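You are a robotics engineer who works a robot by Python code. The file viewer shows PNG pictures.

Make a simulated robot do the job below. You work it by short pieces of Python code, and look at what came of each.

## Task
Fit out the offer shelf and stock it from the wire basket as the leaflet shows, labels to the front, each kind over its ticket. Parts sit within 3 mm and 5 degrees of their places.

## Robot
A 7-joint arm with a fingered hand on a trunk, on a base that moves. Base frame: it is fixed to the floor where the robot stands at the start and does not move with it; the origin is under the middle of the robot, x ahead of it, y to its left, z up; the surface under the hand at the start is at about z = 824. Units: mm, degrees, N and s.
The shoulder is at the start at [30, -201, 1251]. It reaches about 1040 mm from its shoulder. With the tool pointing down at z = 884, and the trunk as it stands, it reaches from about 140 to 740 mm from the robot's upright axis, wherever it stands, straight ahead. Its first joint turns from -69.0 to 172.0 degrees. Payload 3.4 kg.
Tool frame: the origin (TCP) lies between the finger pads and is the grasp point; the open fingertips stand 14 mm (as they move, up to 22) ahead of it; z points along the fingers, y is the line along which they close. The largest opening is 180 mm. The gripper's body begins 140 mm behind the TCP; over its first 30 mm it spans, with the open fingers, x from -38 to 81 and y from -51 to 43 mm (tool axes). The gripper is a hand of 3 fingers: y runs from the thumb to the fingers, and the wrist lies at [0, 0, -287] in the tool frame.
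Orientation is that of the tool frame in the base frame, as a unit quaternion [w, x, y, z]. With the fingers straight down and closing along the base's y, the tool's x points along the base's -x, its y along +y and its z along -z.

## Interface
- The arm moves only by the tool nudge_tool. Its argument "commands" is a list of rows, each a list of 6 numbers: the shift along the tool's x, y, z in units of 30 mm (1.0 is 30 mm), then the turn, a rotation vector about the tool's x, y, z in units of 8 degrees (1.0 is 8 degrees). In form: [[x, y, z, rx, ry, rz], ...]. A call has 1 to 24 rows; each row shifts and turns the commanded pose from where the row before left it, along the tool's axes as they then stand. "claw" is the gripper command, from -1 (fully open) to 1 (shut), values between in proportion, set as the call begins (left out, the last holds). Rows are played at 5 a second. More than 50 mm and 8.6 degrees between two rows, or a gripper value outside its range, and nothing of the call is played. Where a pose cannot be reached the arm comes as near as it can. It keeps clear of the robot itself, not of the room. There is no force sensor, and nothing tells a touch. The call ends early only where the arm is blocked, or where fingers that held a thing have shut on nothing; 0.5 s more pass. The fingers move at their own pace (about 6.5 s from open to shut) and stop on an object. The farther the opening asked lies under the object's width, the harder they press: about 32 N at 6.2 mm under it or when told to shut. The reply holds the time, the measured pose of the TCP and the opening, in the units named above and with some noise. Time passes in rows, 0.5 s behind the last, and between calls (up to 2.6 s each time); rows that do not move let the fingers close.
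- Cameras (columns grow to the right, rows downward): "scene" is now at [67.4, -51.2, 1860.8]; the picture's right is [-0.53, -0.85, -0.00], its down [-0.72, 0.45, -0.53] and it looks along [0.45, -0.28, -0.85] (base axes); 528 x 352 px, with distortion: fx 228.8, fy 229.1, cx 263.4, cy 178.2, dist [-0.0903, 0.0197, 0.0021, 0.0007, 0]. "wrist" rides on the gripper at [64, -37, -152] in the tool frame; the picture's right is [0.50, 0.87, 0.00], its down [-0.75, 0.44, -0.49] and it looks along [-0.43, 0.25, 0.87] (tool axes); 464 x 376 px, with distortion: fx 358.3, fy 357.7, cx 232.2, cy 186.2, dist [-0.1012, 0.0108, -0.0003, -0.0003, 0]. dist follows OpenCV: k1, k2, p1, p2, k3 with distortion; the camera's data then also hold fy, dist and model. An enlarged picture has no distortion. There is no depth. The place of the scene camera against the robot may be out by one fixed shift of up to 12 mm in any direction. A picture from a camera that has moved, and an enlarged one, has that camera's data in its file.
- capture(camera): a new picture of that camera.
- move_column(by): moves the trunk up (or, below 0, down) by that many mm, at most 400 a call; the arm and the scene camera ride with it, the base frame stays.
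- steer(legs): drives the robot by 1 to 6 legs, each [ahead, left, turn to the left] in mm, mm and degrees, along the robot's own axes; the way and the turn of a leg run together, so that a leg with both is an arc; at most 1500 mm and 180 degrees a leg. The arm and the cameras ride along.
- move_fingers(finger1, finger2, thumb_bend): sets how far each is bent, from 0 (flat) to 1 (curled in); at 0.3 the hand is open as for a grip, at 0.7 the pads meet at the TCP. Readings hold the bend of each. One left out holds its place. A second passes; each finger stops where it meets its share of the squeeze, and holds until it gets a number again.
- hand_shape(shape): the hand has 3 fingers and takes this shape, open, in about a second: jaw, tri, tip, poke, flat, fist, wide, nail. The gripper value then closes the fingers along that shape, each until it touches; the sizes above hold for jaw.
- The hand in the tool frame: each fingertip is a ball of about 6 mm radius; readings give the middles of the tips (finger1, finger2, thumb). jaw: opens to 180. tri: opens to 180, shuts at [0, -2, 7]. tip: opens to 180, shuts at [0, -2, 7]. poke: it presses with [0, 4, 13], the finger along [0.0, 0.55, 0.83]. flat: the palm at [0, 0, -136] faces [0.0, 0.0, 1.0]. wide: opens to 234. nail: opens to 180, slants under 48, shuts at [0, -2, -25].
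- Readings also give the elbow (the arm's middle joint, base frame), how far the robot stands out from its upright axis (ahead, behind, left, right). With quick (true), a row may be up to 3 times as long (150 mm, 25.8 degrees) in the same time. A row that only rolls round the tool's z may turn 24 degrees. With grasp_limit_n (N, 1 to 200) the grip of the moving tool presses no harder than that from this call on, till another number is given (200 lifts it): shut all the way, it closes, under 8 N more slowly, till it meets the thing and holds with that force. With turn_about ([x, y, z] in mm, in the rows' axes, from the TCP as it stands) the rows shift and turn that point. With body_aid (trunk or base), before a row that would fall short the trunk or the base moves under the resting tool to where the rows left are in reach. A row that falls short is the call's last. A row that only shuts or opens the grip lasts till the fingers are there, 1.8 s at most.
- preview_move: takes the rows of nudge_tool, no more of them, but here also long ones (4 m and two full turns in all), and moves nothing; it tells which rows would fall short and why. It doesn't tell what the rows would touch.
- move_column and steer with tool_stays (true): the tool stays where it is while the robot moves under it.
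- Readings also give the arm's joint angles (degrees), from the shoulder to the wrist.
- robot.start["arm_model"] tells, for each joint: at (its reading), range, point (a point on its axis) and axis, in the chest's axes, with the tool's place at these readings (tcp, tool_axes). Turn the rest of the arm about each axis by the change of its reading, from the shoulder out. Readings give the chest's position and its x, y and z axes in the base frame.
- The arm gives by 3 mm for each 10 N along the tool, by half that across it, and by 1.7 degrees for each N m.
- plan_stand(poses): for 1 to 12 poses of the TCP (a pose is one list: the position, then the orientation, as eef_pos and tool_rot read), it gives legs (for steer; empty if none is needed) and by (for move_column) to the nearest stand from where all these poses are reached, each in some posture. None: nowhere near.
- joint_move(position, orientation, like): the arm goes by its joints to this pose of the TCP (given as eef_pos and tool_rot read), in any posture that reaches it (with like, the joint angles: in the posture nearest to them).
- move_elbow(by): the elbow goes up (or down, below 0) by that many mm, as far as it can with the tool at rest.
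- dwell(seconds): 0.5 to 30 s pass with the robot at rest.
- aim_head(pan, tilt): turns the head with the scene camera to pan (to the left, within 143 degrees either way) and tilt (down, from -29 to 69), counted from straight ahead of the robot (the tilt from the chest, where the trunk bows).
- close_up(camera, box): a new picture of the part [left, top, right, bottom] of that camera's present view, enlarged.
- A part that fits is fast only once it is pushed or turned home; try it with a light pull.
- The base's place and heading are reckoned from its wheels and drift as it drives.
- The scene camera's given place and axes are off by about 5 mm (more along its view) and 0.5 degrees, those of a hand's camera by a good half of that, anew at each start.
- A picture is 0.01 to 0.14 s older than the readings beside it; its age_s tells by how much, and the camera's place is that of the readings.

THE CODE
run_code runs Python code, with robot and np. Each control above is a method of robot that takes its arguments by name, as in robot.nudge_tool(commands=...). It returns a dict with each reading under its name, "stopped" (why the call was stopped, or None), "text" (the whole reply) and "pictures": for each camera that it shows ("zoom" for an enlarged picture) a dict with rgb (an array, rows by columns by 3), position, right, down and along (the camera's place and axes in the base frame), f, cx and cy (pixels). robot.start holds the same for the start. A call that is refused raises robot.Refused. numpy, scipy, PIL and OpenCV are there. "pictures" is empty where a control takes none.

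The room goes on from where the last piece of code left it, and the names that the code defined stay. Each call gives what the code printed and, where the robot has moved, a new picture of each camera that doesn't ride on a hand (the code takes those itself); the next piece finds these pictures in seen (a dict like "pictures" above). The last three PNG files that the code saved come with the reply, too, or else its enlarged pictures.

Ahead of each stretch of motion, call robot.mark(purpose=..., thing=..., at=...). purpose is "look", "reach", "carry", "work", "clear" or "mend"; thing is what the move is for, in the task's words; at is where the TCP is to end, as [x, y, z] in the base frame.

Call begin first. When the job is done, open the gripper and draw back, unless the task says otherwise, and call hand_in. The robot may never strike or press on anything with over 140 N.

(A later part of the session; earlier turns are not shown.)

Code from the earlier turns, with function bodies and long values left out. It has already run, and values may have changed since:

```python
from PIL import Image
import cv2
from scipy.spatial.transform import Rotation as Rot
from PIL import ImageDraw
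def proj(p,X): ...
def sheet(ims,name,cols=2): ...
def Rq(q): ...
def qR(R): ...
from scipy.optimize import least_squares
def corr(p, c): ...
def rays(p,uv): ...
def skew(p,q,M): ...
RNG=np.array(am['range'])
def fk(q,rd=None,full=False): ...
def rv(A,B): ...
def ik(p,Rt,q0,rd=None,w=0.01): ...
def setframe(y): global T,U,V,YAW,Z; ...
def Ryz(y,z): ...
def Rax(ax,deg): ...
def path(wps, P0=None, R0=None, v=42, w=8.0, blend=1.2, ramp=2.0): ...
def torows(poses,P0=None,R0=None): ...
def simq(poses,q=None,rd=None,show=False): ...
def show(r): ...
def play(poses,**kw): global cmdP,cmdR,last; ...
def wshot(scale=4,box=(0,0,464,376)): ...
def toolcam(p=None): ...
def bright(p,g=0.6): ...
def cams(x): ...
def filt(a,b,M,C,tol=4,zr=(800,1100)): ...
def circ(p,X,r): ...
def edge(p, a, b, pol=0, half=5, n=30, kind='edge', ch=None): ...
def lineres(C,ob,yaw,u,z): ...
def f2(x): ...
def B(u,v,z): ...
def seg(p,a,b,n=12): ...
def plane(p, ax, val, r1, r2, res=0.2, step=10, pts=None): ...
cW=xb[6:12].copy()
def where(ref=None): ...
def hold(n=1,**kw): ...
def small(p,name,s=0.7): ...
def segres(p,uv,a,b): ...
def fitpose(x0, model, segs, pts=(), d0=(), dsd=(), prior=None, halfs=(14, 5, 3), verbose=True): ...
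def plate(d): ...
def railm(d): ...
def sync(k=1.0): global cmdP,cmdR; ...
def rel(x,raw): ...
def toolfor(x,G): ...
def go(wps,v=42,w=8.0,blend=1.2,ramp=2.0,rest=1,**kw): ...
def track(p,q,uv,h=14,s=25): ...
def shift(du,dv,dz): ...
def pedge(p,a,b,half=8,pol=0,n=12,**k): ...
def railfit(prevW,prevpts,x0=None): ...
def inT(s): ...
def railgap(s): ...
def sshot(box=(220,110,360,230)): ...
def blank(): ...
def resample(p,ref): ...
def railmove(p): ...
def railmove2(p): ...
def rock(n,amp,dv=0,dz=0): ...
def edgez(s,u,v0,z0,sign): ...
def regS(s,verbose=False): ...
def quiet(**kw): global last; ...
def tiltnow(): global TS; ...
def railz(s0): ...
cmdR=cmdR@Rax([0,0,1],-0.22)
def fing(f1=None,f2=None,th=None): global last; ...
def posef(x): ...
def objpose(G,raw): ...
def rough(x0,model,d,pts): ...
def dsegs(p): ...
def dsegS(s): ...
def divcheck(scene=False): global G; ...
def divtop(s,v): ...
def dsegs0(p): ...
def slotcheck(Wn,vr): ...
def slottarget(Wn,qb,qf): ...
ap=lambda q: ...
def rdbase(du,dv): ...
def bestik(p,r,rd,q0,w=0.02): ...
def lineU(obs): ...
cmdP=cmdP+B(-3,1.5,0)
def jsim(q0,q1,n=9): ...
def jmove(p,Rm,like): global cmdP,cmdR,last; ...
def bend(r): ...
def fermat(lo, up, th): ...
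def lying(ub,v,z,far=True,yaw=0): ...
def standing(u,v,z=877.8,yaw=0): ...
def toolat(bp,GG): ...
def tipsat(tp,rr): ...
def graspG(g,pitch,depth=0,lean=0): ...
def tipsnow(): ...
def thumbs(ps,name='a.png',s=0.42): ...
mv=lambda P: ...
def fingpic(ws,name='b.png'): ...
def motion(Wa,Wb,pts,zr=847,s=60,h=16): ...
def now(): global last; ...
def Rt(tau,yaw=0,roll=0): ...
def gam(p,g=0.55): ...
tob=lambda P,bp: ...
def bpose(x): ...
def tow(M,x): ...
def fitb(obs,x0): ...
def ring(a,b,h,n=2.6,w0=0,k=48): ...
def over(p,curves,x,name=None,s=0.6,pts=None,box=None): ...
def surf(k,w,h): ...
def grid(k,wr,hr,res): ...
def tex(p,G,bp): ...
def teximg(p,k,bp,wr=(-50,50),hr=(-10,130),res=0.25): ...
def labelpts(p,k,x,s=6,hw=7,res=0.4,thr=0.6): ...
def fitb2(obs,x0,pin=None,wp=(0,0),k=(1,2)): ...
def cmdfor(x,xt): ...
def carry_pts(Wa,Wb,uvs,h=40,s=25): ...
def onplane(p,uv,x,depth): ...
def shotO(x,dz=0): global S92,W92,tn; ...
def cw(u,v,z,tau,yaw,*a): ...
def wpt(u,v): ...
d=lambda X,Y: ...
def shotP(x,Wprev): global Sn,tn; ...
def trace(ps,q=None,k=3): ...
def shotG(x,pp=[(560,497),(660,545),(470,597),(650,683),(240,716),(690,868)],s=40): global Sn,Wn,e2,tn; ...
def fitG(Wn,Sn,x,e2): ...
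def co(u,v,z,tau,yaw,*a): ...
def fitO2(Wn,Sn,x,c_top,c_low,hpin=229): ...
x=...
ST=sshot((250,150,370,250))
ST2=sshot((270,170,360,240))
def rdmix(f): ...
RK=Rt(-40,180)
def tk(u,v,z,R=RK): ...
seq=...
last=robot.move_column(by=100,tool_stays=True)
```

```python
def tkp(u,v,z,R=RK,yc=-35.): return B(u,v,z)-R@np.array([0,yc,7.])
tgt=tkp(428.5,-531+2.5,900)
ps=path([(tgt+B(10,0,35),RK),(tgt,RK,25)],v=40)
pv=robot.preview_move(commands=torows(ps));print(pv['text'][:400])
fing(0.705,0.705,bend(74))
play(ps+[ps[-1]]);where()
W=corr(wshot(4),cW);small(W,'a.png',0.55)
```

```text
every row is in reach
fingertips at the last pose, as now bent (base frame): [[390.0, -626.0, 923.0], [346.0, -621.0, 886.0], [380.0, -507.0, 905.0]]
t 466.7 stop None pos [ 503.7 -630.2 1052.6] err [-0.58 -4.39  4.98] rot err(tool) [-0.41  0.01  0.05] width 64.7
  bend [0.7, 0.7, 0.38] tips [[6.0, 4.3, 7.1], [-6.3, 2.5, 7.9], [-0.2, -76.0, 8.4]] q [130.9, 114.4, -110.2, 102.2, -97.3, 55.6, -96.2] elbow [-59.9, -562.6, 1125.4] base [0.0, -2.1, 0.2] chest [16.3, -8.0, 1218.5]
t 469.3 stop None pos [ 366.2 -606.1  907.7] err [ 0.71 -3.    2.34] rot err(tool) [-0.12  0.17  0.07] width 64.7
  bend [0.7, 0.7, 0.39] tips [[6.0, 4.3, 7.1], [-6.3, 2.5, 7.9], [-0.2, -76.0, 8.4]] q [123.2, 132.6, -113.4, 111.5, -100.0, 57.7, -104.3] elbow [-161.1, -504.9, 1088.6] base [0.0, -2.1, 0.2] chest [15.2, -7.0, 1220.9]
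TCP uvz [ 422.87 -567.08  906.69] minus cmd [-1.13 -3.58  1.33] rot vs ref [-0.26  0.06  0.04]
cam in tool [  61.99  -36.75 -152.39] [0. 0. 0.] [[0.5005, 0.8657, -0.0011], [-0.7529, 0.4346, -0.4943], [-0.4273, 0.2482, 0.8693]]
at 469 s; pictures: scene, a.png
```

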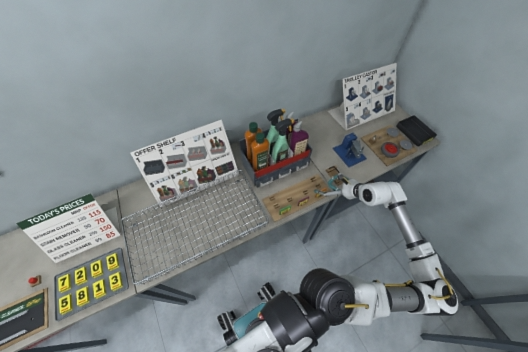

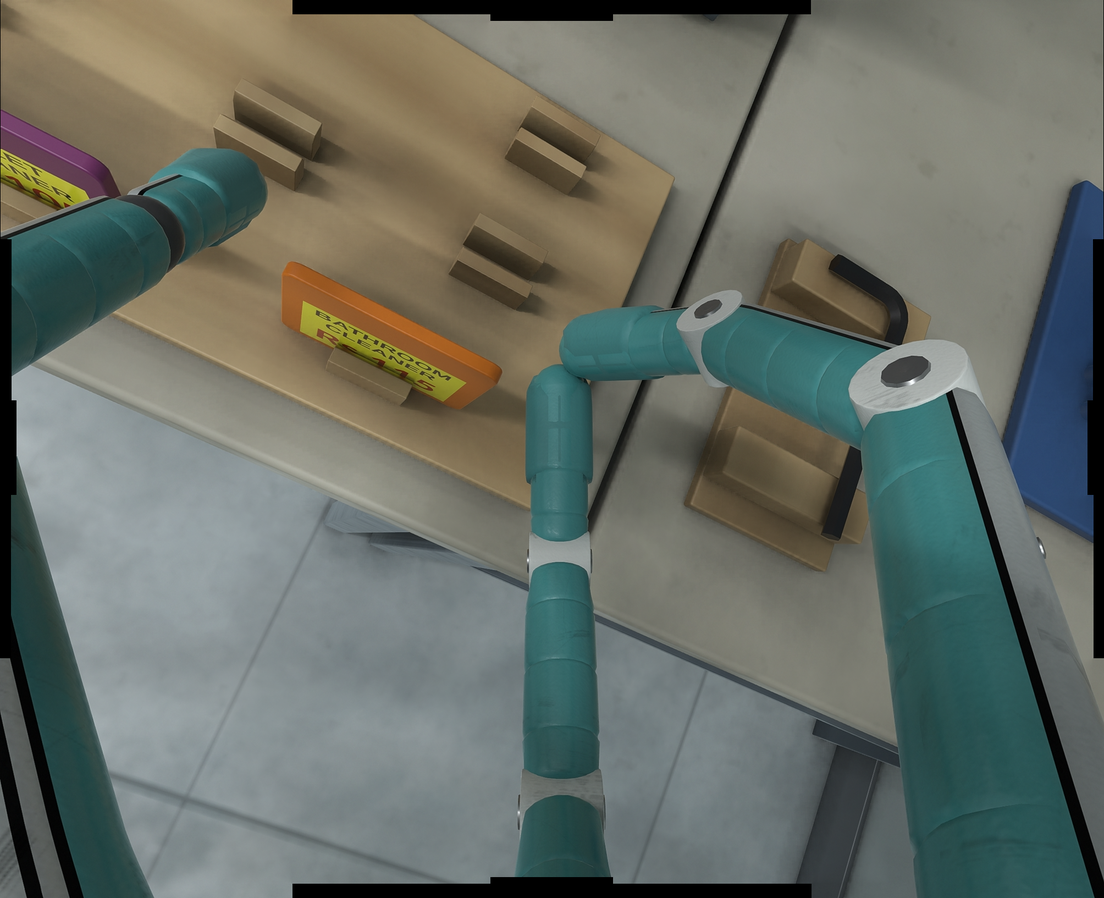

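```python
WT1=W
tp=tipsnow();print(tp,W['position']@T)
sheet([plane(W,2,876,(405,445),(-570,-490),res=0.08,step=5),plane(W,2,tp[:,2].mean(),(405,445),(-585,-480),res=0.1,step=5,pts=[(a[0],a[1],6) for a in tp])],'a.png',1)
plane(W,0,426.5,(820,890),(-570,-490),res=0.1,step=10).save('b.png')
```

```text
[[ 432.01 -571.42  905.13]
 [ 423.12 -569.61  896.6 ]
 [ 428.38 -491.12  899.9 ]] [ 370.78 -528.31 1064.3 ]
at 469 s; pictures: a.png, b.png
```

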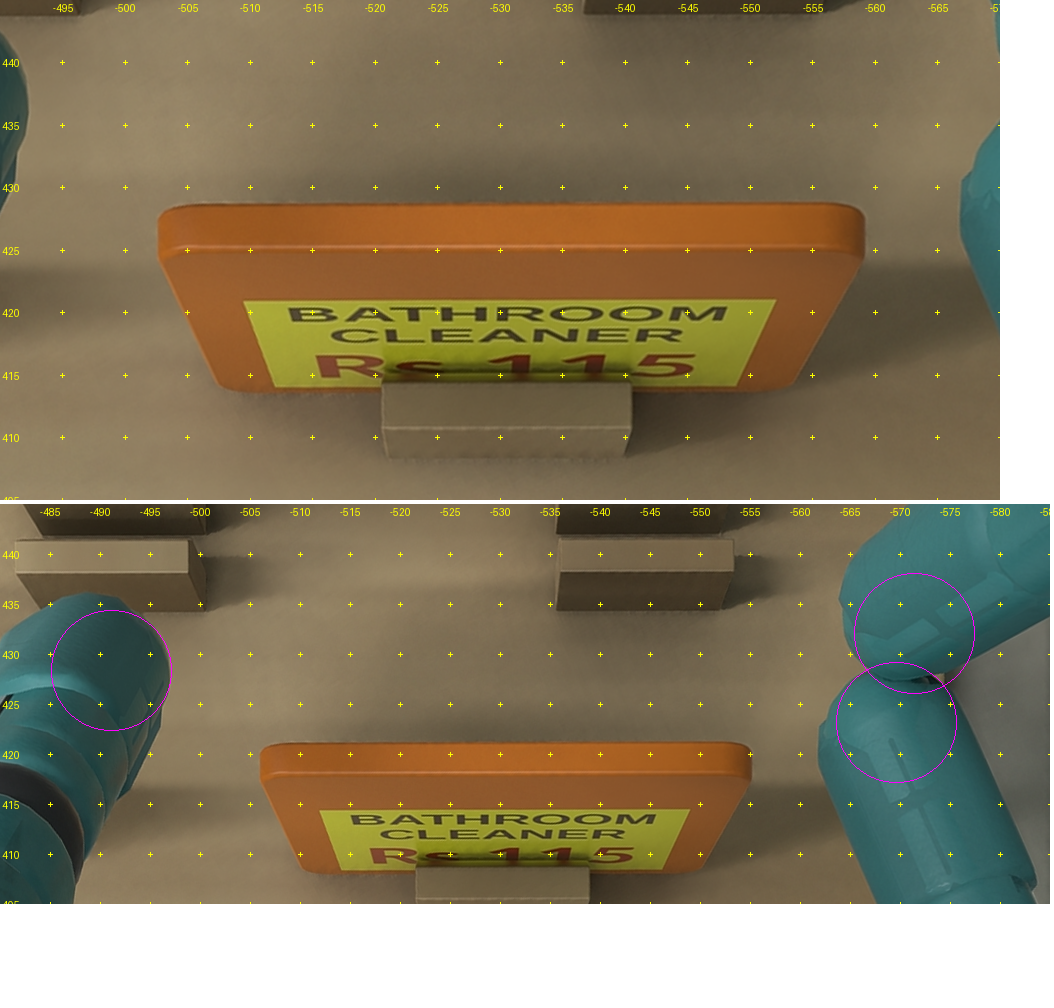

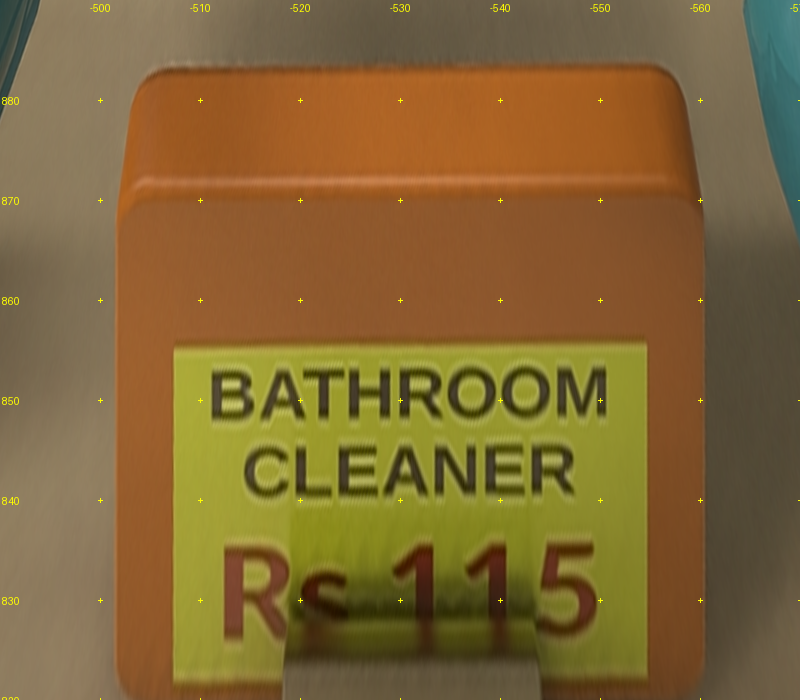

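```python
go([(shift(-0.3,1.0,-32.3),None)],v=12);where()
W=corr(wshot(4,(60,40,330,260)),cW);WT2=W
tp=tipsnow();print(tp,W['position']@T)
sheet([plane(W,2,876,(405,445),(-580,-485),res=0.1,step=5),plane(W,2,tp[:,2].mean(),(405,445),(-580,-485),res=0.1,step=5,pts=[(a[0],a[1],6) for a in tp])],'a.png',1)
plane(W,0,425,(820,890),(-575,-490),res=0.1,step=10).save('b.png')
```

```text
t 470.8 stop None pos [ 365.2 -605.6  878.3] err [-0.09 -3.53  5.24] rot err(tool) [-0.16  0.17  0.18] width 64.7
  bend [0.7, 0.7, 0.39] tips [[6.0, 4.3, 7.1], [-6.3, 2.5, 7.9], [-0.2, -76.0, 8.4]] q [124.3, 133.8, -117.9, 110.4, -101.6, 54.5, -105.8] elbow [-166.1, -499.6, 1078.3] base [0.0, -2.1, 0.2] chest [15.7, -6.6, 1220.4]
TCP uvz [ 423.62 -566.75  876.48] minus cmd [-0.08 -4.25  3.41] rot vs ref [-0.17  0.16  0.16]
cam in tool [  62.59  -36.32 -150.8 ] [0. 0. 0.] [[0.5004, 0.8658, 0.0], [-0.7538, 0.4356, -0.492], [-0.4258, 0.2461, 0.8706]]
[[ 432.77 -571.08  874.92]
 [ 423.89 -569.25  866.38]
 [ 429.19 -490.77  869.89]] [ 371.29 -528.36 1034.1 ]
at 471 s; pictures: scene, a.png, b.png
```

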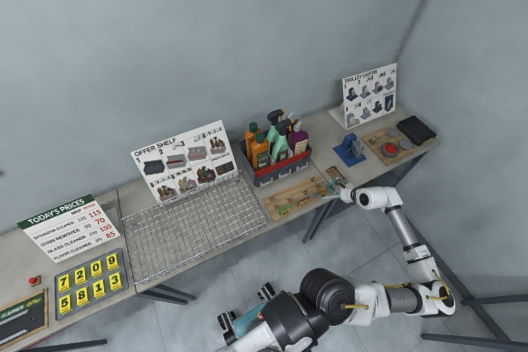

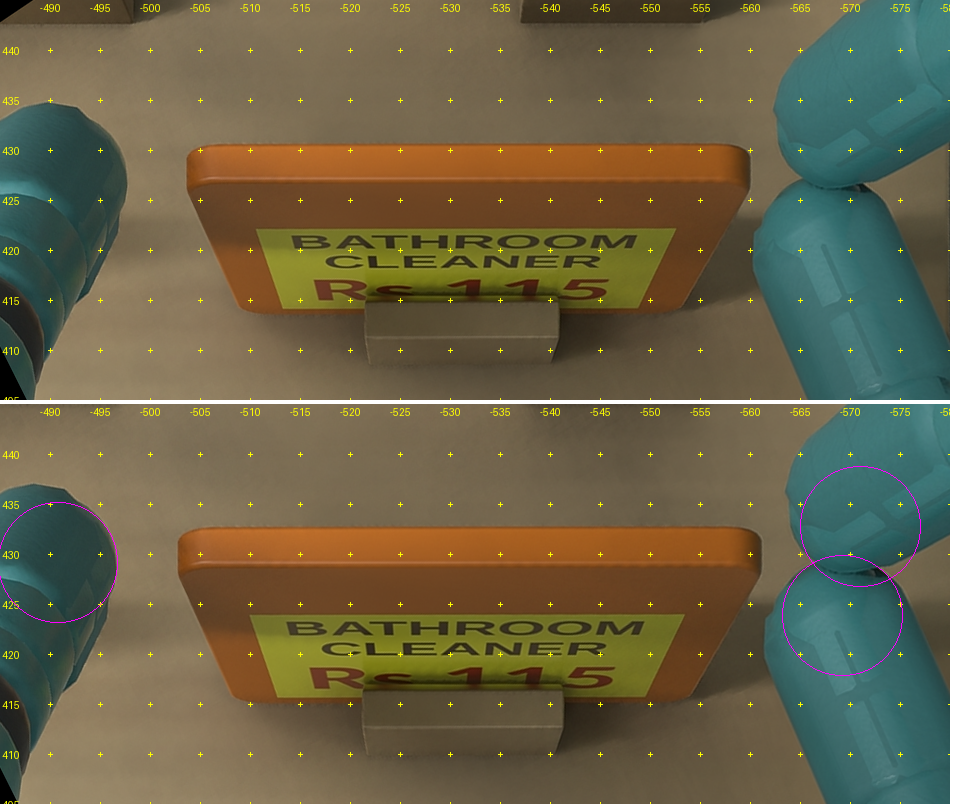

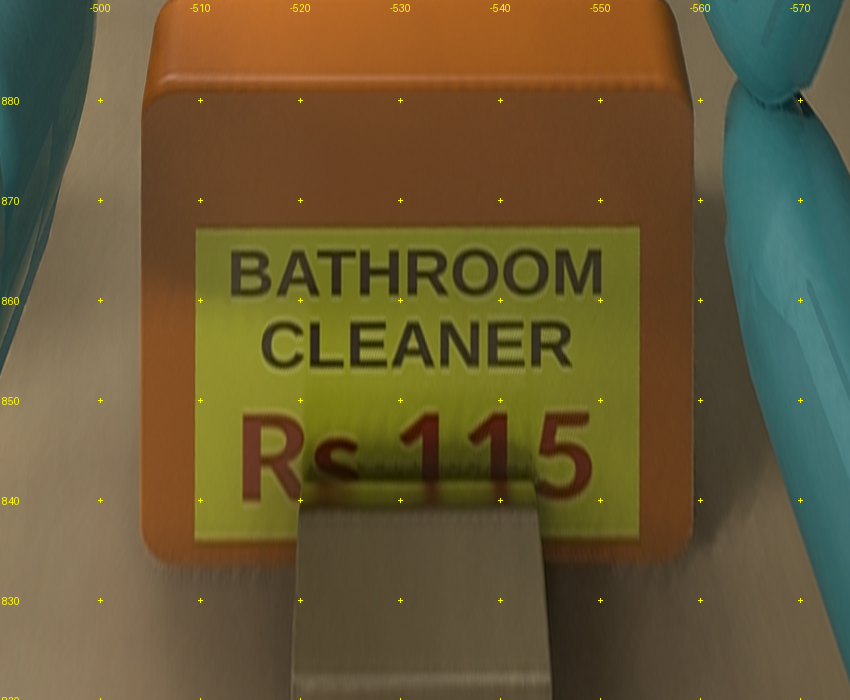

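```python
S=sshot((290,160,378,219))
def ticketwire(u,v,ztop,w=57.,h=49.6,t=4.,r=3.):
    out=[]
    for du in(-t/2,t/2):
        c=[]
        for (cv_,cz,a0) in((w/2-r,-r,0),(-w/2+r,-r,90),(-w/2+r,-h+r,180),(w/2-r,-h+r,270)):
            for a in np.radians(a0+np.linspace(0,90,5)): c.append((u+du,v+cv_+r*np.cos(a),ztop+cz+r*np.sin(a)))
        out.append(np.array(c+[c[0]]))
    return out
print(S['position']@T)
sheet([plane(S,2,876.7,(405,445),(-580,-485),res=0.1,step=5),plane(S,2,tp[:,2].mean(),(405,445),(-580,-485),res=0.1,step=5,pts=[(a[0],a[1],6) for a in tp])],'a.png',1)
```

```text
[  81.08  -41.59 1823.39]
at 471 s; pictures: a.png
```

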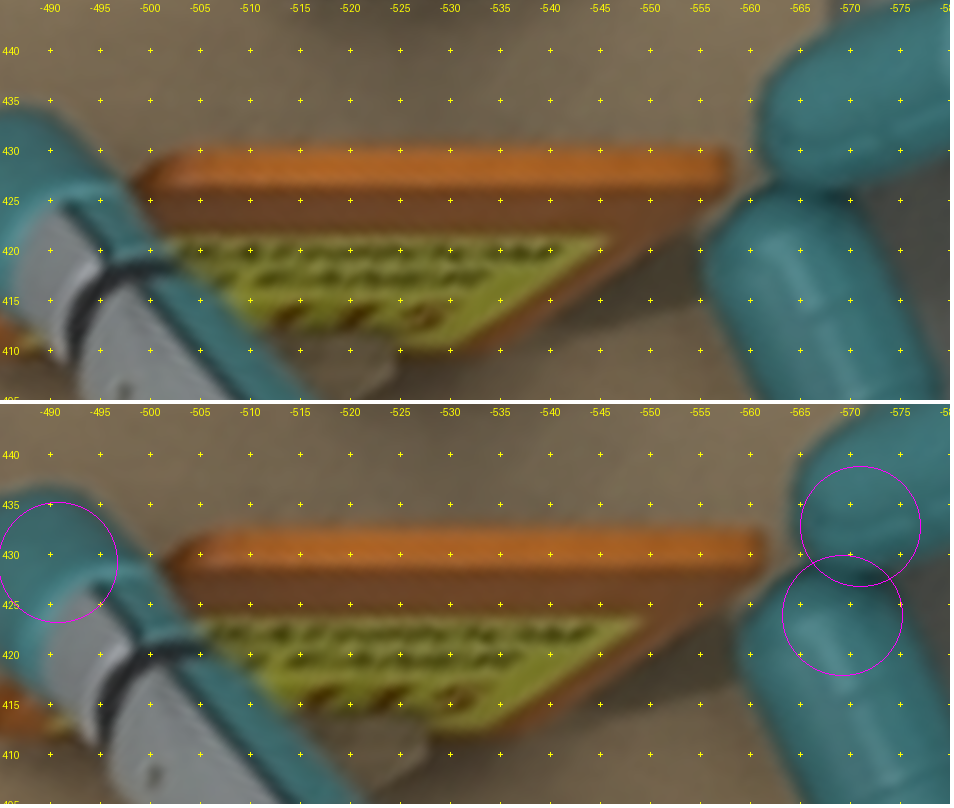

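```python
p=shift(0.7,0.8,-3.2)
play([(p,cmdR)]*6,claw=1,grasp_limit_n=10);where()
W=corr(wshot(4,(60,40,330,260)),cW);WT3=W
tp=tipsnow();print(tp,W['position']@T)
sheet([plane(W,2,875.3,(405,445),(-580,-485),res=0.1,step=5),plane(W,2,tp[:,2].mean(),(405,445),(-580,-485),res=0.1,step=5,pts=[(a[0],a[1],6) for a in tp])],'a.png',1)
```

```text
t 472.4 stop None pos [ 365.8 -604.3  873.9] err [-0.27 -2.95  4.04] rot err(tool) [-0.12  0.17  0.07] width 54.9
  bend [0.71, 0.71, 0.44] tips [[4.4, 1.5, 7.1], [-3.3, 0.9, 6.6], [0.2, -64.7, 6.7]] q [124.3, 133.8, -118.4, 110.5, -101.8, 54.1, -105.6] elbow [-166.1, -499.6, 1078.3] base [0.0, -2.1, 0.2] chest [15.7, -6.6, 1220.4]
TCP uvz [ 422.51 -564.02  873.07] minus cmd [-1.89 -2.32  3.21] rot vs ref [-0.2   0.    0.12]
cam in tool [  62.49  -37.79 -152.37] [0. 0. 0.] [[0.4992, 0.8664, 0.0004], [-0.753, 0.4342, -0.4945], [-0.4287, 0.2466, 0.8691]]
[[ 430.44 -565.55  870.46]
 [ 424.22 -564.93  865.9 ]
 [ 427.21 -499.34  867.98]] [ 370.6  -525.51 1030.81]
at 472 s; pictures: scene, a.png
```

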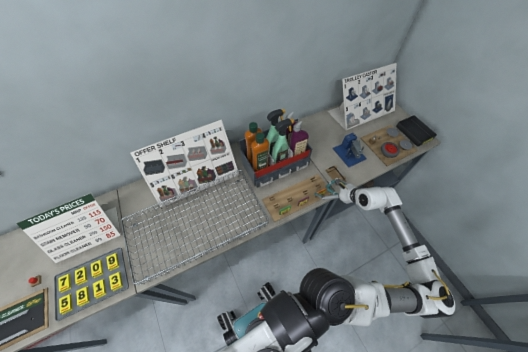

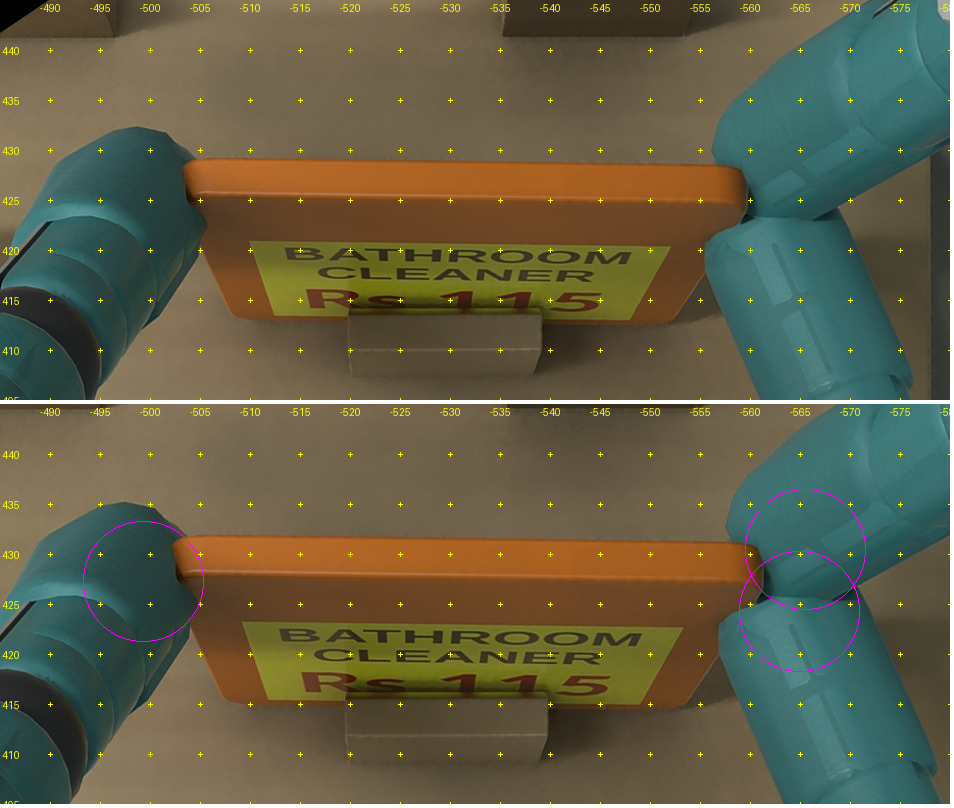

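```python
zc=(cmdP@T)[2];print(cmdP@T)
tgt=B(602.0,-354.3,zc+46)
robot.mark(purpose='carry',thing='bathroom cleaner ticket',at=[float(x) for x in tgt-B(0,0,40)])
ps=path([(shift(0,0,26),None,8),(shift(25,25,58),None,22),(tgt+B(-35,-20,14),None,36),(tgt,None,16)])
print(len(ps),robot.preview_move(commands=torows(ps))['text'][:200]);trace(ps)
play(ps+[ps[-1]]);where()
W=corr(wshot(4,(40,30,340,280)),cW);WT4=W;small(W,'a.png',0.8)
tp=tipsnow();print(tp,W['position']@T)
```

```text
[ 424.4  -561.7   869.86]
16 every row is in reach
fingertips at the last pose, as now bent (base frame): [[572.0, -419.0, 917.0], [566.0, -418.0, 912.0], [575.0, -354.0, 914.0]]
[ 424. -562.  872.] [ 125.  133. -120.  109. -101.   54. -107.] 0.0 [-114. -514. 1077.] [ 240. -562. 1092.]
[ 427. -559.  895.] [ 124.  132. -116.  110. -101.   56. -105.] 0.0 [-111. -518. 1083.] [ 242. -559. 1115.]
[ 460. -521.  926.] [ 125.  126. -116.  115. -104.   59.  -93.] 0.0 [ -78. -538. 1098.] [ 275. -521. 1146.]
[ 520. -439.  929.] [ 130.  112. -125.  119. -114.   58.  -71.] 0.0 [   3. -569. 1132.] [ 336. -439. 1149.]
[ 576. -371.  926.] [ 130.   93. -133.  118. -120.   53.  -49.] 0.0 [ 106. -579. 1203.] [ 391. -371. 1146.]
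[ 602. -354.  916.] [ 128.   85. -135.  115. -121.   49.  -42.] 0.0 [ 149. -570. 1232.] [ 417. -354. 1136.]
t 476.8 stop None pos [ 565.2 -416.9  920.4] err [ 1.67 -4.14  4.54] rot err(tool) [-0.27  0.18  0.14] width 54.2
  bend [0.71, 0.71, 0.45] tips [[3.4, 0.4, 7.9], [-4.3, 1.9, 6.7], [0.2, -64.7, 6.7]] q [119.6, 86.3, -124.8, 116.0, -121.1, 51.3, -42.8] elbow [88.8, -579.7, 1228.1] base [0.0, -2.1, 0.2] chest [17.8, -7.2, 1222.1]
TCP uvz [ 603.46 -358.55  919.1 ] minus cmd [ 1.46 -4.25  3.23] rot vs ref [-0.12  0.05  0.07]
cam in tool [  62.98  -36.39 -151.35] [0. 0. 0.] [[0.5011, 0.8653, 0.0034], [-0.7525, 0.4375, -0.4922], [-0.4275, 0.2441, 0.8705]]
[[ 611.14 -358.97  915.24]
 [ 604.47 -360.46  911.2 ]
 [ 608.07 -293.87  914.04]] [ 551.36 -320.2  1076.8 ]
at 477 s; pictures: scene, a.png
```

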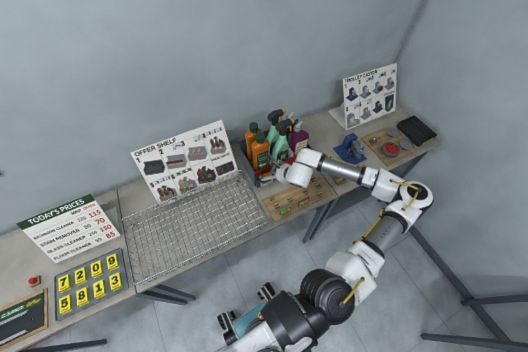

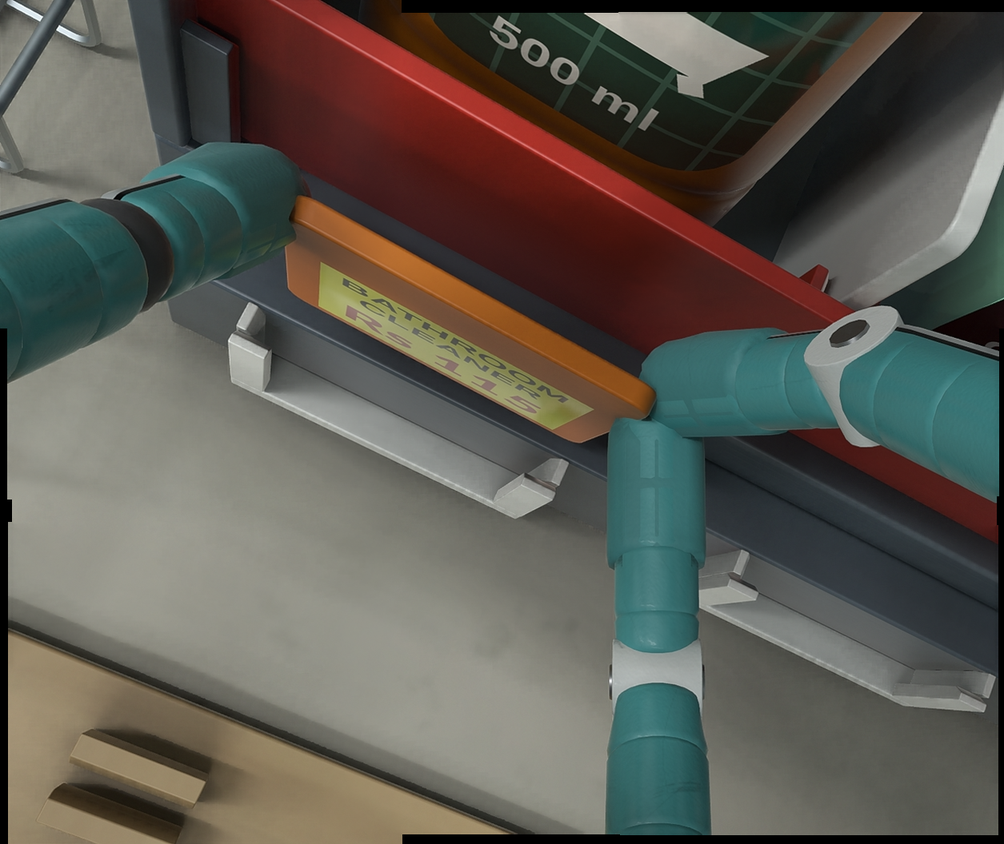

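```python
from scipy.ndimage import map_coordinates,gaussian_filter1d
def tpose(x): return Rot.from_rotvec(np.radians(x[3:6])).as_matrix()
def tw(x,P): return np.atleast_2d(P)@tpose(x).T+np.array(x[:3])   # ticket frame: origin top centre, mid thickness
LC=np.array([[-2,23.15,-15],[-2,-23.15,-15],[-2,-23.15,-47.5],[-2,23.15,-47.5]])
def labelquad(W,x0):
    im=cv2.GaussianBlur(W['rgb'],(0,0),1.0).astype(float);r,g,b=im[...,0],im[...,1],im[...,2]
    m=((g>0.88*r)&(g<1.25*r)&(g-b>0.28*g)&(g>60)).astype(np.uint8)
    c=proj(W,tw(x0,LC)@T.T);roi=np.zeros_like(m);cv2.fillConvexPoly(roi,c.astype(np.int32),1);roi=cv2.dilate(roi,np.ones((121,121)))
    m=cv2.morphologyEx(m*roi,cv2.MORPH_CLOSE,np.ones((9,9)));n,l,st,_=cv2.connectedComponentsWithStats(m);k=1+np.argmax(st[1:,4])
    pts=np.argwhere(l==k)[:,::-1];h=cv2.convexHull(pts.astype(np.int32))
    for e in np.arange(2,30):
        q=cv2.approxPolyDP(h,e,True)[:,0]
        if len(q)<=4:break
    q=q.astype(float);best=min((np.roll(qq,s,0) for qq in(q,q[::-1]) for s in range(4)),key=lambda a:np.sum((a-a.mean(0)-c+c.mean(0))**2))
    return best
def fitticket(W,x0,q=None):
    q=labelquad(W,x0) if q is None else np.array(q,float)
    x=least_squares(lambda x:(proj(W,tw(x,LC)@T.T)-q).ravel(),x0).x
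    lab=cv2.cvtColor(W['rgb'],cv2.COLOR_RGB2LAB).astype(float);c=q
    for it in range(2):
        obs=[]
        for i in range(4):
            a,b=c[i],c[(i+1)%4];d=(b-a)/np.linalg.norm(b-a);n=np.array([-d[1],d[0]]);ts=np.arange(-3.5,3.6,.1)
            for s in np.linspace(.08,.92,12):
                P=a+(b-a)*s+ts[:,None,None]*n+np.linspace(-3,3,7)[None,:,None]*d
                pr=np.stack([map_coordinates(lab[...,k],[P[...,1],P[...,0]],order=1).mean(1) for k in range(3)],1)
                gr=np.linalg.norm(gaussian_filter1d(pr,8,axis=0,order=1,mode='nearest'),axis=1);obs.append((i,a+(b-a)*s+ts[np.argmax(gr)]*n))
        def f(x):
            cc=proj(W,tw(x,LC)@T.T);o=[]
            for i,p in obs:
                d=cc[(i+1)%4]-cc[i];d/=np.linalg.norm(d);e=p-cc[i];o.append(d[0]*e[1]-d[1]*e[0])
            return np.array(o)
        o=least_squares(f,x,loss='cauchy',f_scale=.4);x=o.x;c=proj(W,tw(x,LC)@T.T)
    print('ticket',x,'res',np.median(abs(o.fun)).round(2),'bottom L,R',tw(x,[[0,28.75,-50],[0,-28.75,-50]]).round(1).tolist());return x
for Wk,x0 in((WT1,[427.5,-531,875,0,0,0]),(WT2,[429,-531.7,875,0,0,0]),(WT3,[427.2,-531.6,875,0,0,0]),(WT4,[608,-326,921,0,0,0])): x=fitticket(Wk,np.array(x0,float))
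xT=x
plane(WT4,2,862.4,(585,635),(-370,-280),res=0.08,step=5).save('a.png')
```

```text
ticket [ 433.65 -534.46  851.67    8.7     3.17    2.67] res 0.87 bottom L,R [[429.5, -498.6, 806.7], [431.9, -555.4, 797.9]]
Traceback (most recent call last):
  File "code208", line 35, in <module>
    for Wk,x0 in((WT1,[427.5,-531,875,0,0,0]),(WT2,[429,-531.7,875,0,0,0]),(WT3,[427.2,-531.6,875,0,0,0]),(WT4,[608,-326,921,0,0,0])): x=fitticket(Wk,np.array(x0,float))
                                                                                                                                         ~~~~~~~~~^^^^^^^^^^^^^^^^^^^^^^^
  File "code208", line 17, in fitticket
    q=labelquad(W,x0) if q is None else np.array(q,float)
      ~~~~~~~~~^^^^^^
  File "code208", line 14, in labelquad
    q=q.astype(float);best=min((np.roll(qq,s,0) for qq in(q,q[::-1]) for s in range(4)),key=lambda a:np.sum((a-a.mean(0)-c+c.mean(0))**2))
                           ~~~^^^^^^^^^^^^^^^^^^^^^^^^^^^^^^^^^^^^^^^^^^^^^^^^^^^^^^^^^^^^^^^^^^^^^^^^^^^^^^^^^^^^^^^^^^^^^^^^^^^^^^^^^^^^
  File "code208", line 14, in <lambda>
    q=q.astype(float);best=min((np.roll(qq,s,0) for qq in(q,q[::-1]) for s in range(4)),key=lambda a:np.sum((a-a.mean(0)-c+c.mean(0))**2))
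                                                                                                             ~~~~~~~~~~~^~
ValueError: operands could not be broadcast together with shapes (5,2) (4,2)
at 477 s; pictures: none, as the robot has not moved
```

```python
def showticket(W,x,name='b.png',s=2):
    cs=[proj(W,tw(x,c)@T.T) for c in ticketwire(0,0,0,57.5,50)]+[proj(W,tw(x,np.r_[LC,LC[:1]])@T.T)]
    al=np.vstack(cs);x0,y0=(al.min(0)-30).astype(int);x1,y1=(al.max(0)+30).astype(int)
    im=Image.fromarray(W['rgb']).crop((x0,y0,x1,y1)).resize(((x1-x0)*s,(y1-y0)*s),Image.BICUBIC);d=ImageDraw.Draw(im)
    for c in cs: d.line([tuple((p-[x0,y0]+.5)*s) for p in c],fill=(0,255,255))
    im.save(name)
xT=fitticket(WT4,np.array([608,-326,921,0,0,0.]));showticket(WT4,xT)
plane(WT4,2,862.4,(585,635),(-370,-280),res=0.08,step=5).save('a.png')
```

```text
ticket [ 607.38 -326.54  919.15    0.09   -5.58   -0.8 ] res 0.06 bottom L,R [[612.6, -297.7, 869.5], [611.8, -355.2, 869.3]]
at 477 s; pictures: b.png, a.png
```

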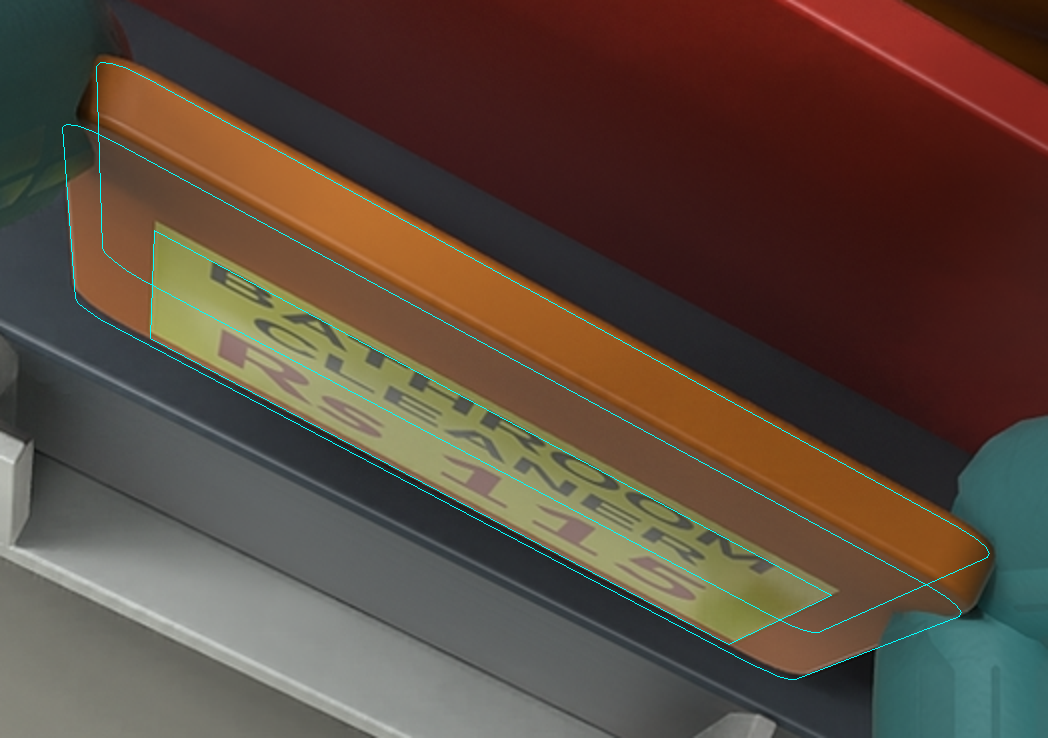

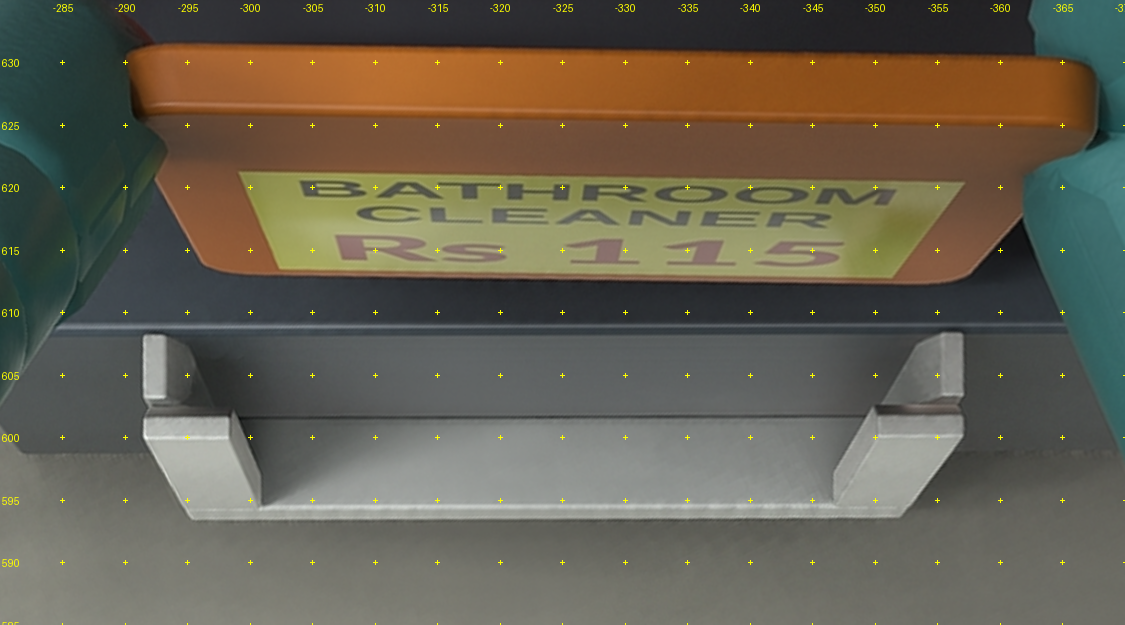

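```python
def frompl(W,px,z=862.4,o=(635,-280),res=0.08):
    px=np.array(px,float);return proj(W,np.c_[o[0]-px[:,1]*res,o[1]-px[:,0]*res,np.full(len(px),z)]@T.T)
qq=frompl(WT4,[(239,172),(966,183),(892,278),(279,269)])
xT=fitticket(WT4,xT,qq);showticket(WT4,xT)
W=corr(wshot(4,(40,30,340,280)),cW);x2=fitticket(W,xT,qq)
q3=frompl(WT3,[(249,241),(670,247),(629,320),(279,316)],875.3,(445,-485),0.1);x3=fitticket(WT3,np.array([427.2,-531.6,875,0,0,0]),q3)
q2=frompl(WT2,[(256,229),(676,228),(637,308),(283,308)],876,(445,-485),0.1);x_=fitticket(WT2,np.array([427.2,-531.6,875,0,0,0]),q2)
print(xT[:3]-WT4['position']@T,x3[:3]-WT3['position']@T)
```

```text
ticket [ 607.65 -326.45  920.64   -0.08   -4.77   -0.85] res 0.08 bottom L,R [[612.2, -297.8, 870.8], [611.4, -355.3, 870.8]]
cam in tool [  62.98  -36.39 -151.35] [0. 0. 0.] [[0.5011, 0.8653, 0.0034], [-0.7525, 0.4375, -0.4922], [-0.4275, 0.2441, 0.8705]]
ticket [ 607.63 -326.46  920.69   -0.08   -4.77   -0.85] res 0.08 bottom L,R [[612.2, -297.8, 870.8], [611.4, -355.3, 870.9]]
ticket [ 427.07 -531.48  875.58   -0.1    -1.39   -0.8 ] res 0.04 bottom L,R [[428.7, -502.8, 825.5], [427.9, -560.3, 825.6]]
ticket [ 429.2  -531.92  875.32    0.15   -0.09    0.13] res 0.03 bottom L,R [[429.2, -503.0, 825.4], [429.3, -560.5, 825.2]]
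[  56.28   -6.25 -156.16] [  56.47   -5.97 -155.23]
at 477 s; pictures: b.png
```

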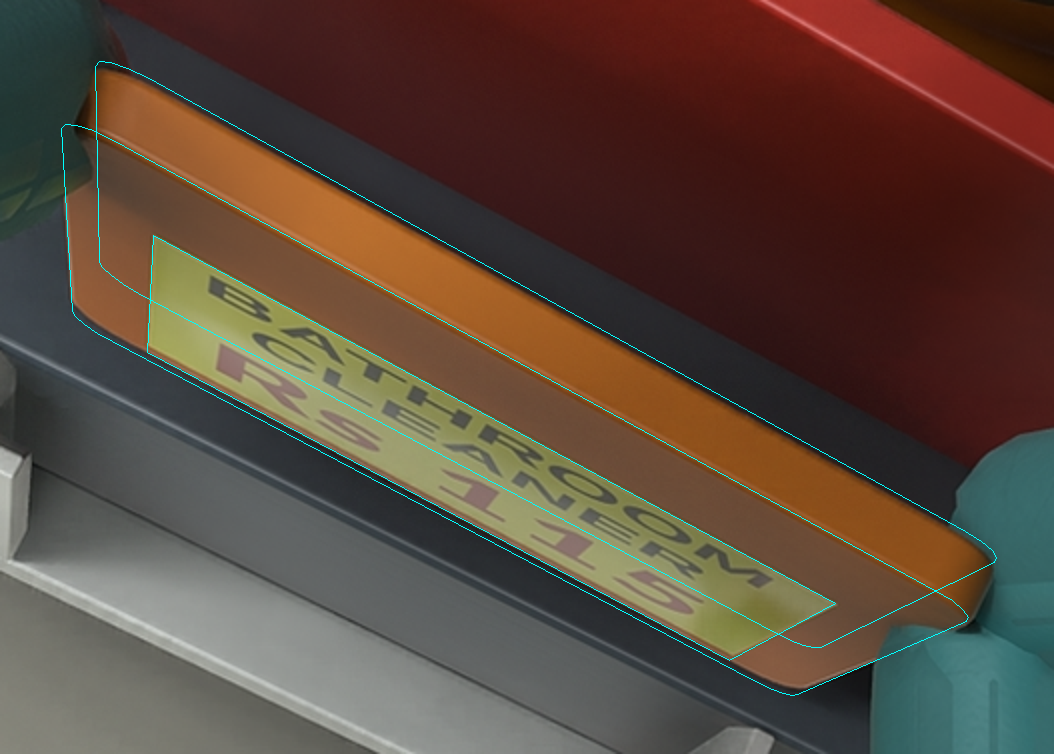

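```python
pM,RM=toolcam()
def fplane(W,pM,RM,d,res=0.12):
    a=np.arange(-10,80,res);b=np.arange(-80,20,res);BB,AA=np.meshgrid(b,a,indexing='ij')
    Q=AA.ravel()[:,None]*np.array(d)+BB.ravel()[:,None]*np.array([0,0,1.]);uv=proj(W,pM+Q@RM.T).astype(np.float32)
    im=Image.fromarray(cv2.remap(W['rgb'],uv[:,0].reshape(AA.shape),uv[:,1].reshape(AA.shape),cv2.INTER_CUBIC));dr=ImageDraw.Draw(im)
    for x in range(0,80,10):
        dr.text(((x+10)/res,2),str(x),fill=(255,255,0))
        for y in range(-70,20,10): dr.ellipse([(x+10)/res-1,(y+80)/res-1,(x+10)/res+1,(y+80)/res+1],fill=(255,255,0));dr.text((2,(y+80)/res),str(y),fill=(255,255,0))
    return im
fplane(WT4,pM,RM,(0.866,0.5,0)).save('a.png')
plane(WT4,2,924,(610,650),(-380,-280),res=0.1,step=5).save('b.png')
```

```text
at 477 s; pictures: a.png, b.png
```

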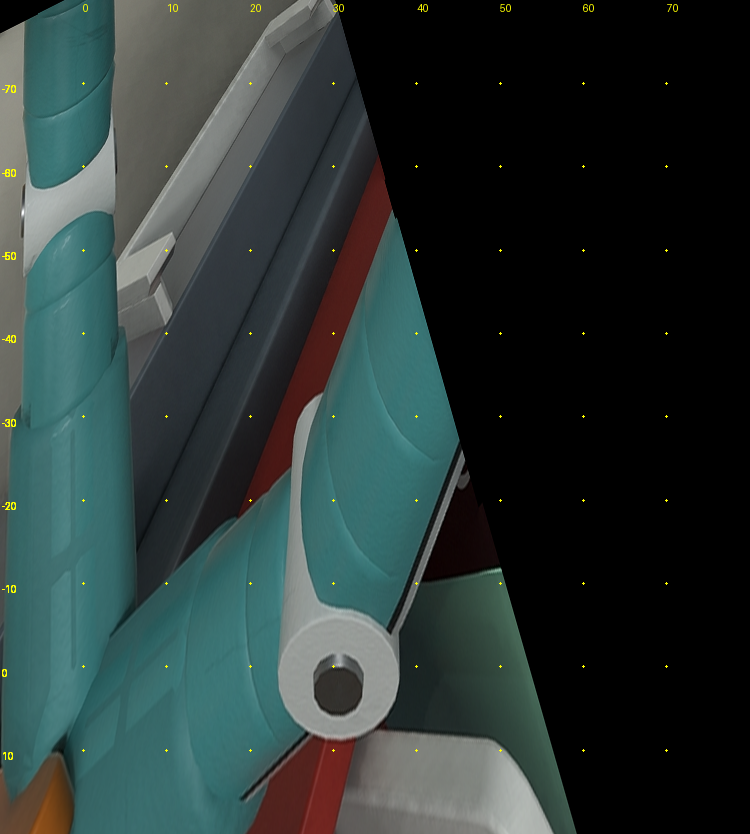

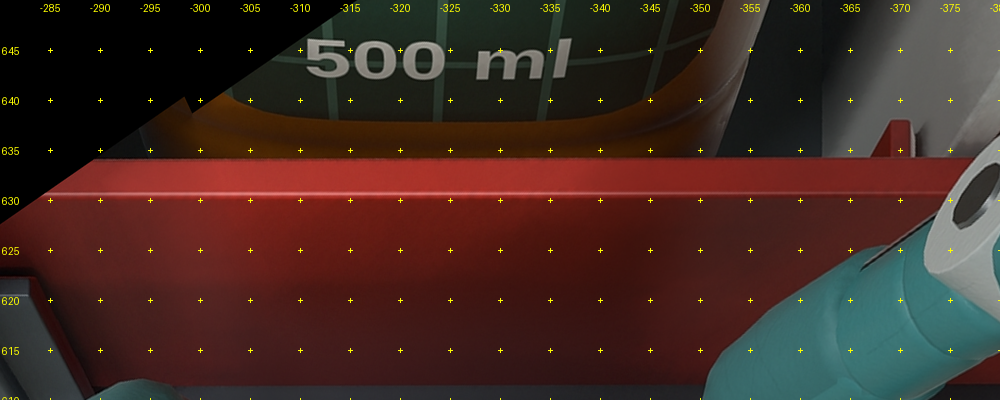

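```python
def tcmd(x,bot,rot=(0,-0.3,0.1)):
    dR=Rot.from_rotvec(np.radians(rot)).as_matrix()@tpose(x).T
    pM,RM=toolcam();b=tw(x,[0,0,-50])[0];pn=np.array(bot)+dR@(pM@T-b)
    return cmdP+T@(pn-pM@T),T@dR@T.T@cmdR
p,r_=tcmd(xT,(605.3,-324.3,864.5));print((p-cmdP)@T,rv(cmdR,r_))
go([(p,r_)],v=6,w=3);where()
W=corr(wshot(4,(40,30,340,280)),cW);WT5=W;xT=fitticket(W,xT,qq)
plane(W,2,862.4,(585,635),(-370,-280),res=0.08,step=5).save('a.png')
```

```text
[-2.18  2.09 -5.87] [ 0.67 -4.47 -0.68]
t 477.8 stop None pos [ 563.3 -415.2  914.8] err [ 1.73 -4.74  4.81] rot err(tool) [-0.09  0.03 -0.16] width 54.2
  bend [0.71, 0.71, 0.45] tips [[3.4, 0.4, 7.9], [-4.3, 1.9, 6.7], [0.2, -64.7, 6.7]] q [119.3, 84.3, -124.6, 112.9, -114.6, 52.9, -47.7] elbow [99.2, -581.4, 1233.7] base [0.0, -2.1, 0.2] chest [18.0, -7.2, 1222.1]
TCP uvz [ 600.33 -355.96  914.71] minus cmd [ 0.51 -3.75  4.72] rot vs ref [-0.24 -0.12 -0.04]
cam in tool [  63.07  -38.1  -152.63] [0. 0. 0.] [[0.4981, 0.8671, -0.001], [-0.7537, 0.4325, -0.4948], [-0.4287, 0.2473, 0.869]]
ticket [ 603.65 -323.89  916.78    0.02   -1.07    0.17] res 0.02 bottom L,R [[604.5, -295.1, 866.8], [604.7, -352.6, 866.8]]
at 478 s; pictures: scene, a.png
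```

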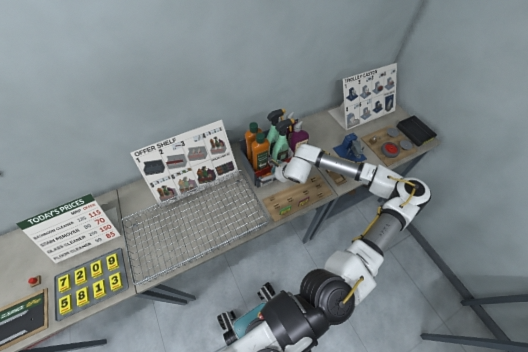

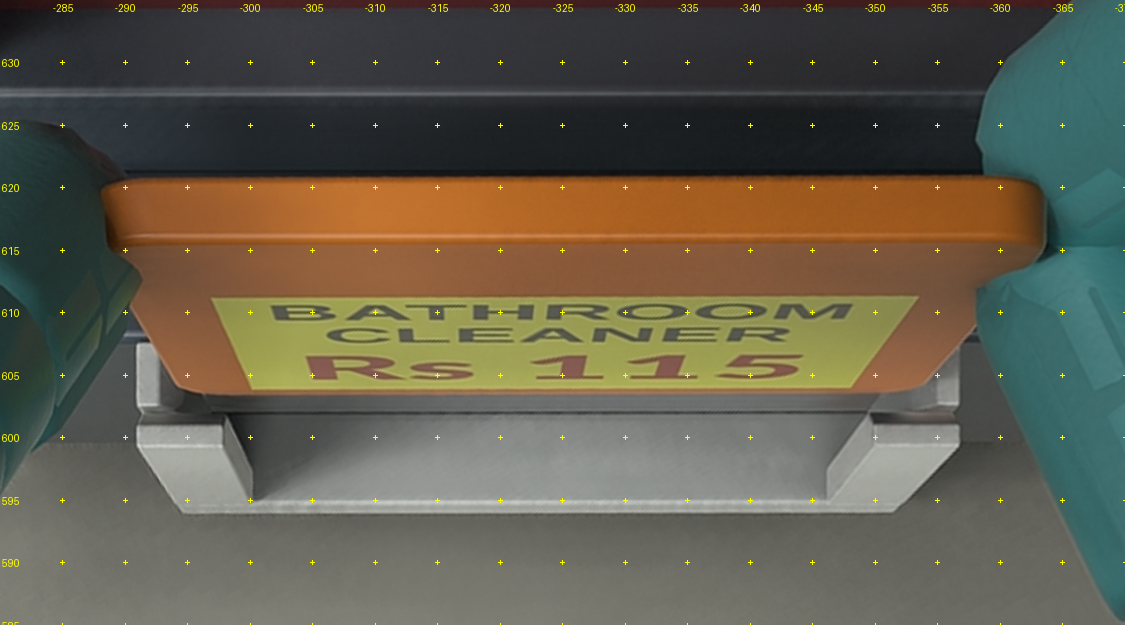

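```python
go([(shift(-0.1,0,-7),None,3),(shift(0.3,0,-20),None,4)]);where()
W=corr(wshot(4,(40,30,340,280)),cW);WT6=W;xT=fitticket(W,xT,qq)
plane(W,2,862.4,(585,635),(-370,-280),res=0.08,step=5).save('a.png')
```

```text
t 479.8 stop None pos [ 562.3 -414.2  894.4] err [ 0.44 -3.71  4.41] rot err(tool) [-0.09  0.03 -0.16] width 53.9
  bend [0.71, 0.71, 0.45] tips [[3.4, 0.4, 7.9], [-4.3, 1.9, 6.7], [0.2, -64.7, 6.7]] q [116.9, 83.4, -125.3, 112.5, -116.9, 50.3, -45.6] elbow [108.6, -579.5, 1232.0] base [0.0, -2.1, 0.2] chest [18.0, -7.2, 1222.1]
TCP uvz [ 600.27 -356.28  893.1 ] minus cmd [ 0.15 -4.07  3.11] rot vs ref [-0.23 -0.03 -0.14]
cam in tool [  62.88  -36.95 -151.16] [0. 0. 0.] [[0.4998, 0.8662, -0.0016], [-0.7537, 0.4339, -0.4936], [-0.4268, 0.2479, 0.8697]]
ticket [ 603.89 -324.    893.47   -0.49   -1.73    0.08] res 0.11 bottom L,R [[605.4, -295.7, 843.2], [605.4, -353.2, 843.7]]
at 480 s; pictures: scene, a.png
```

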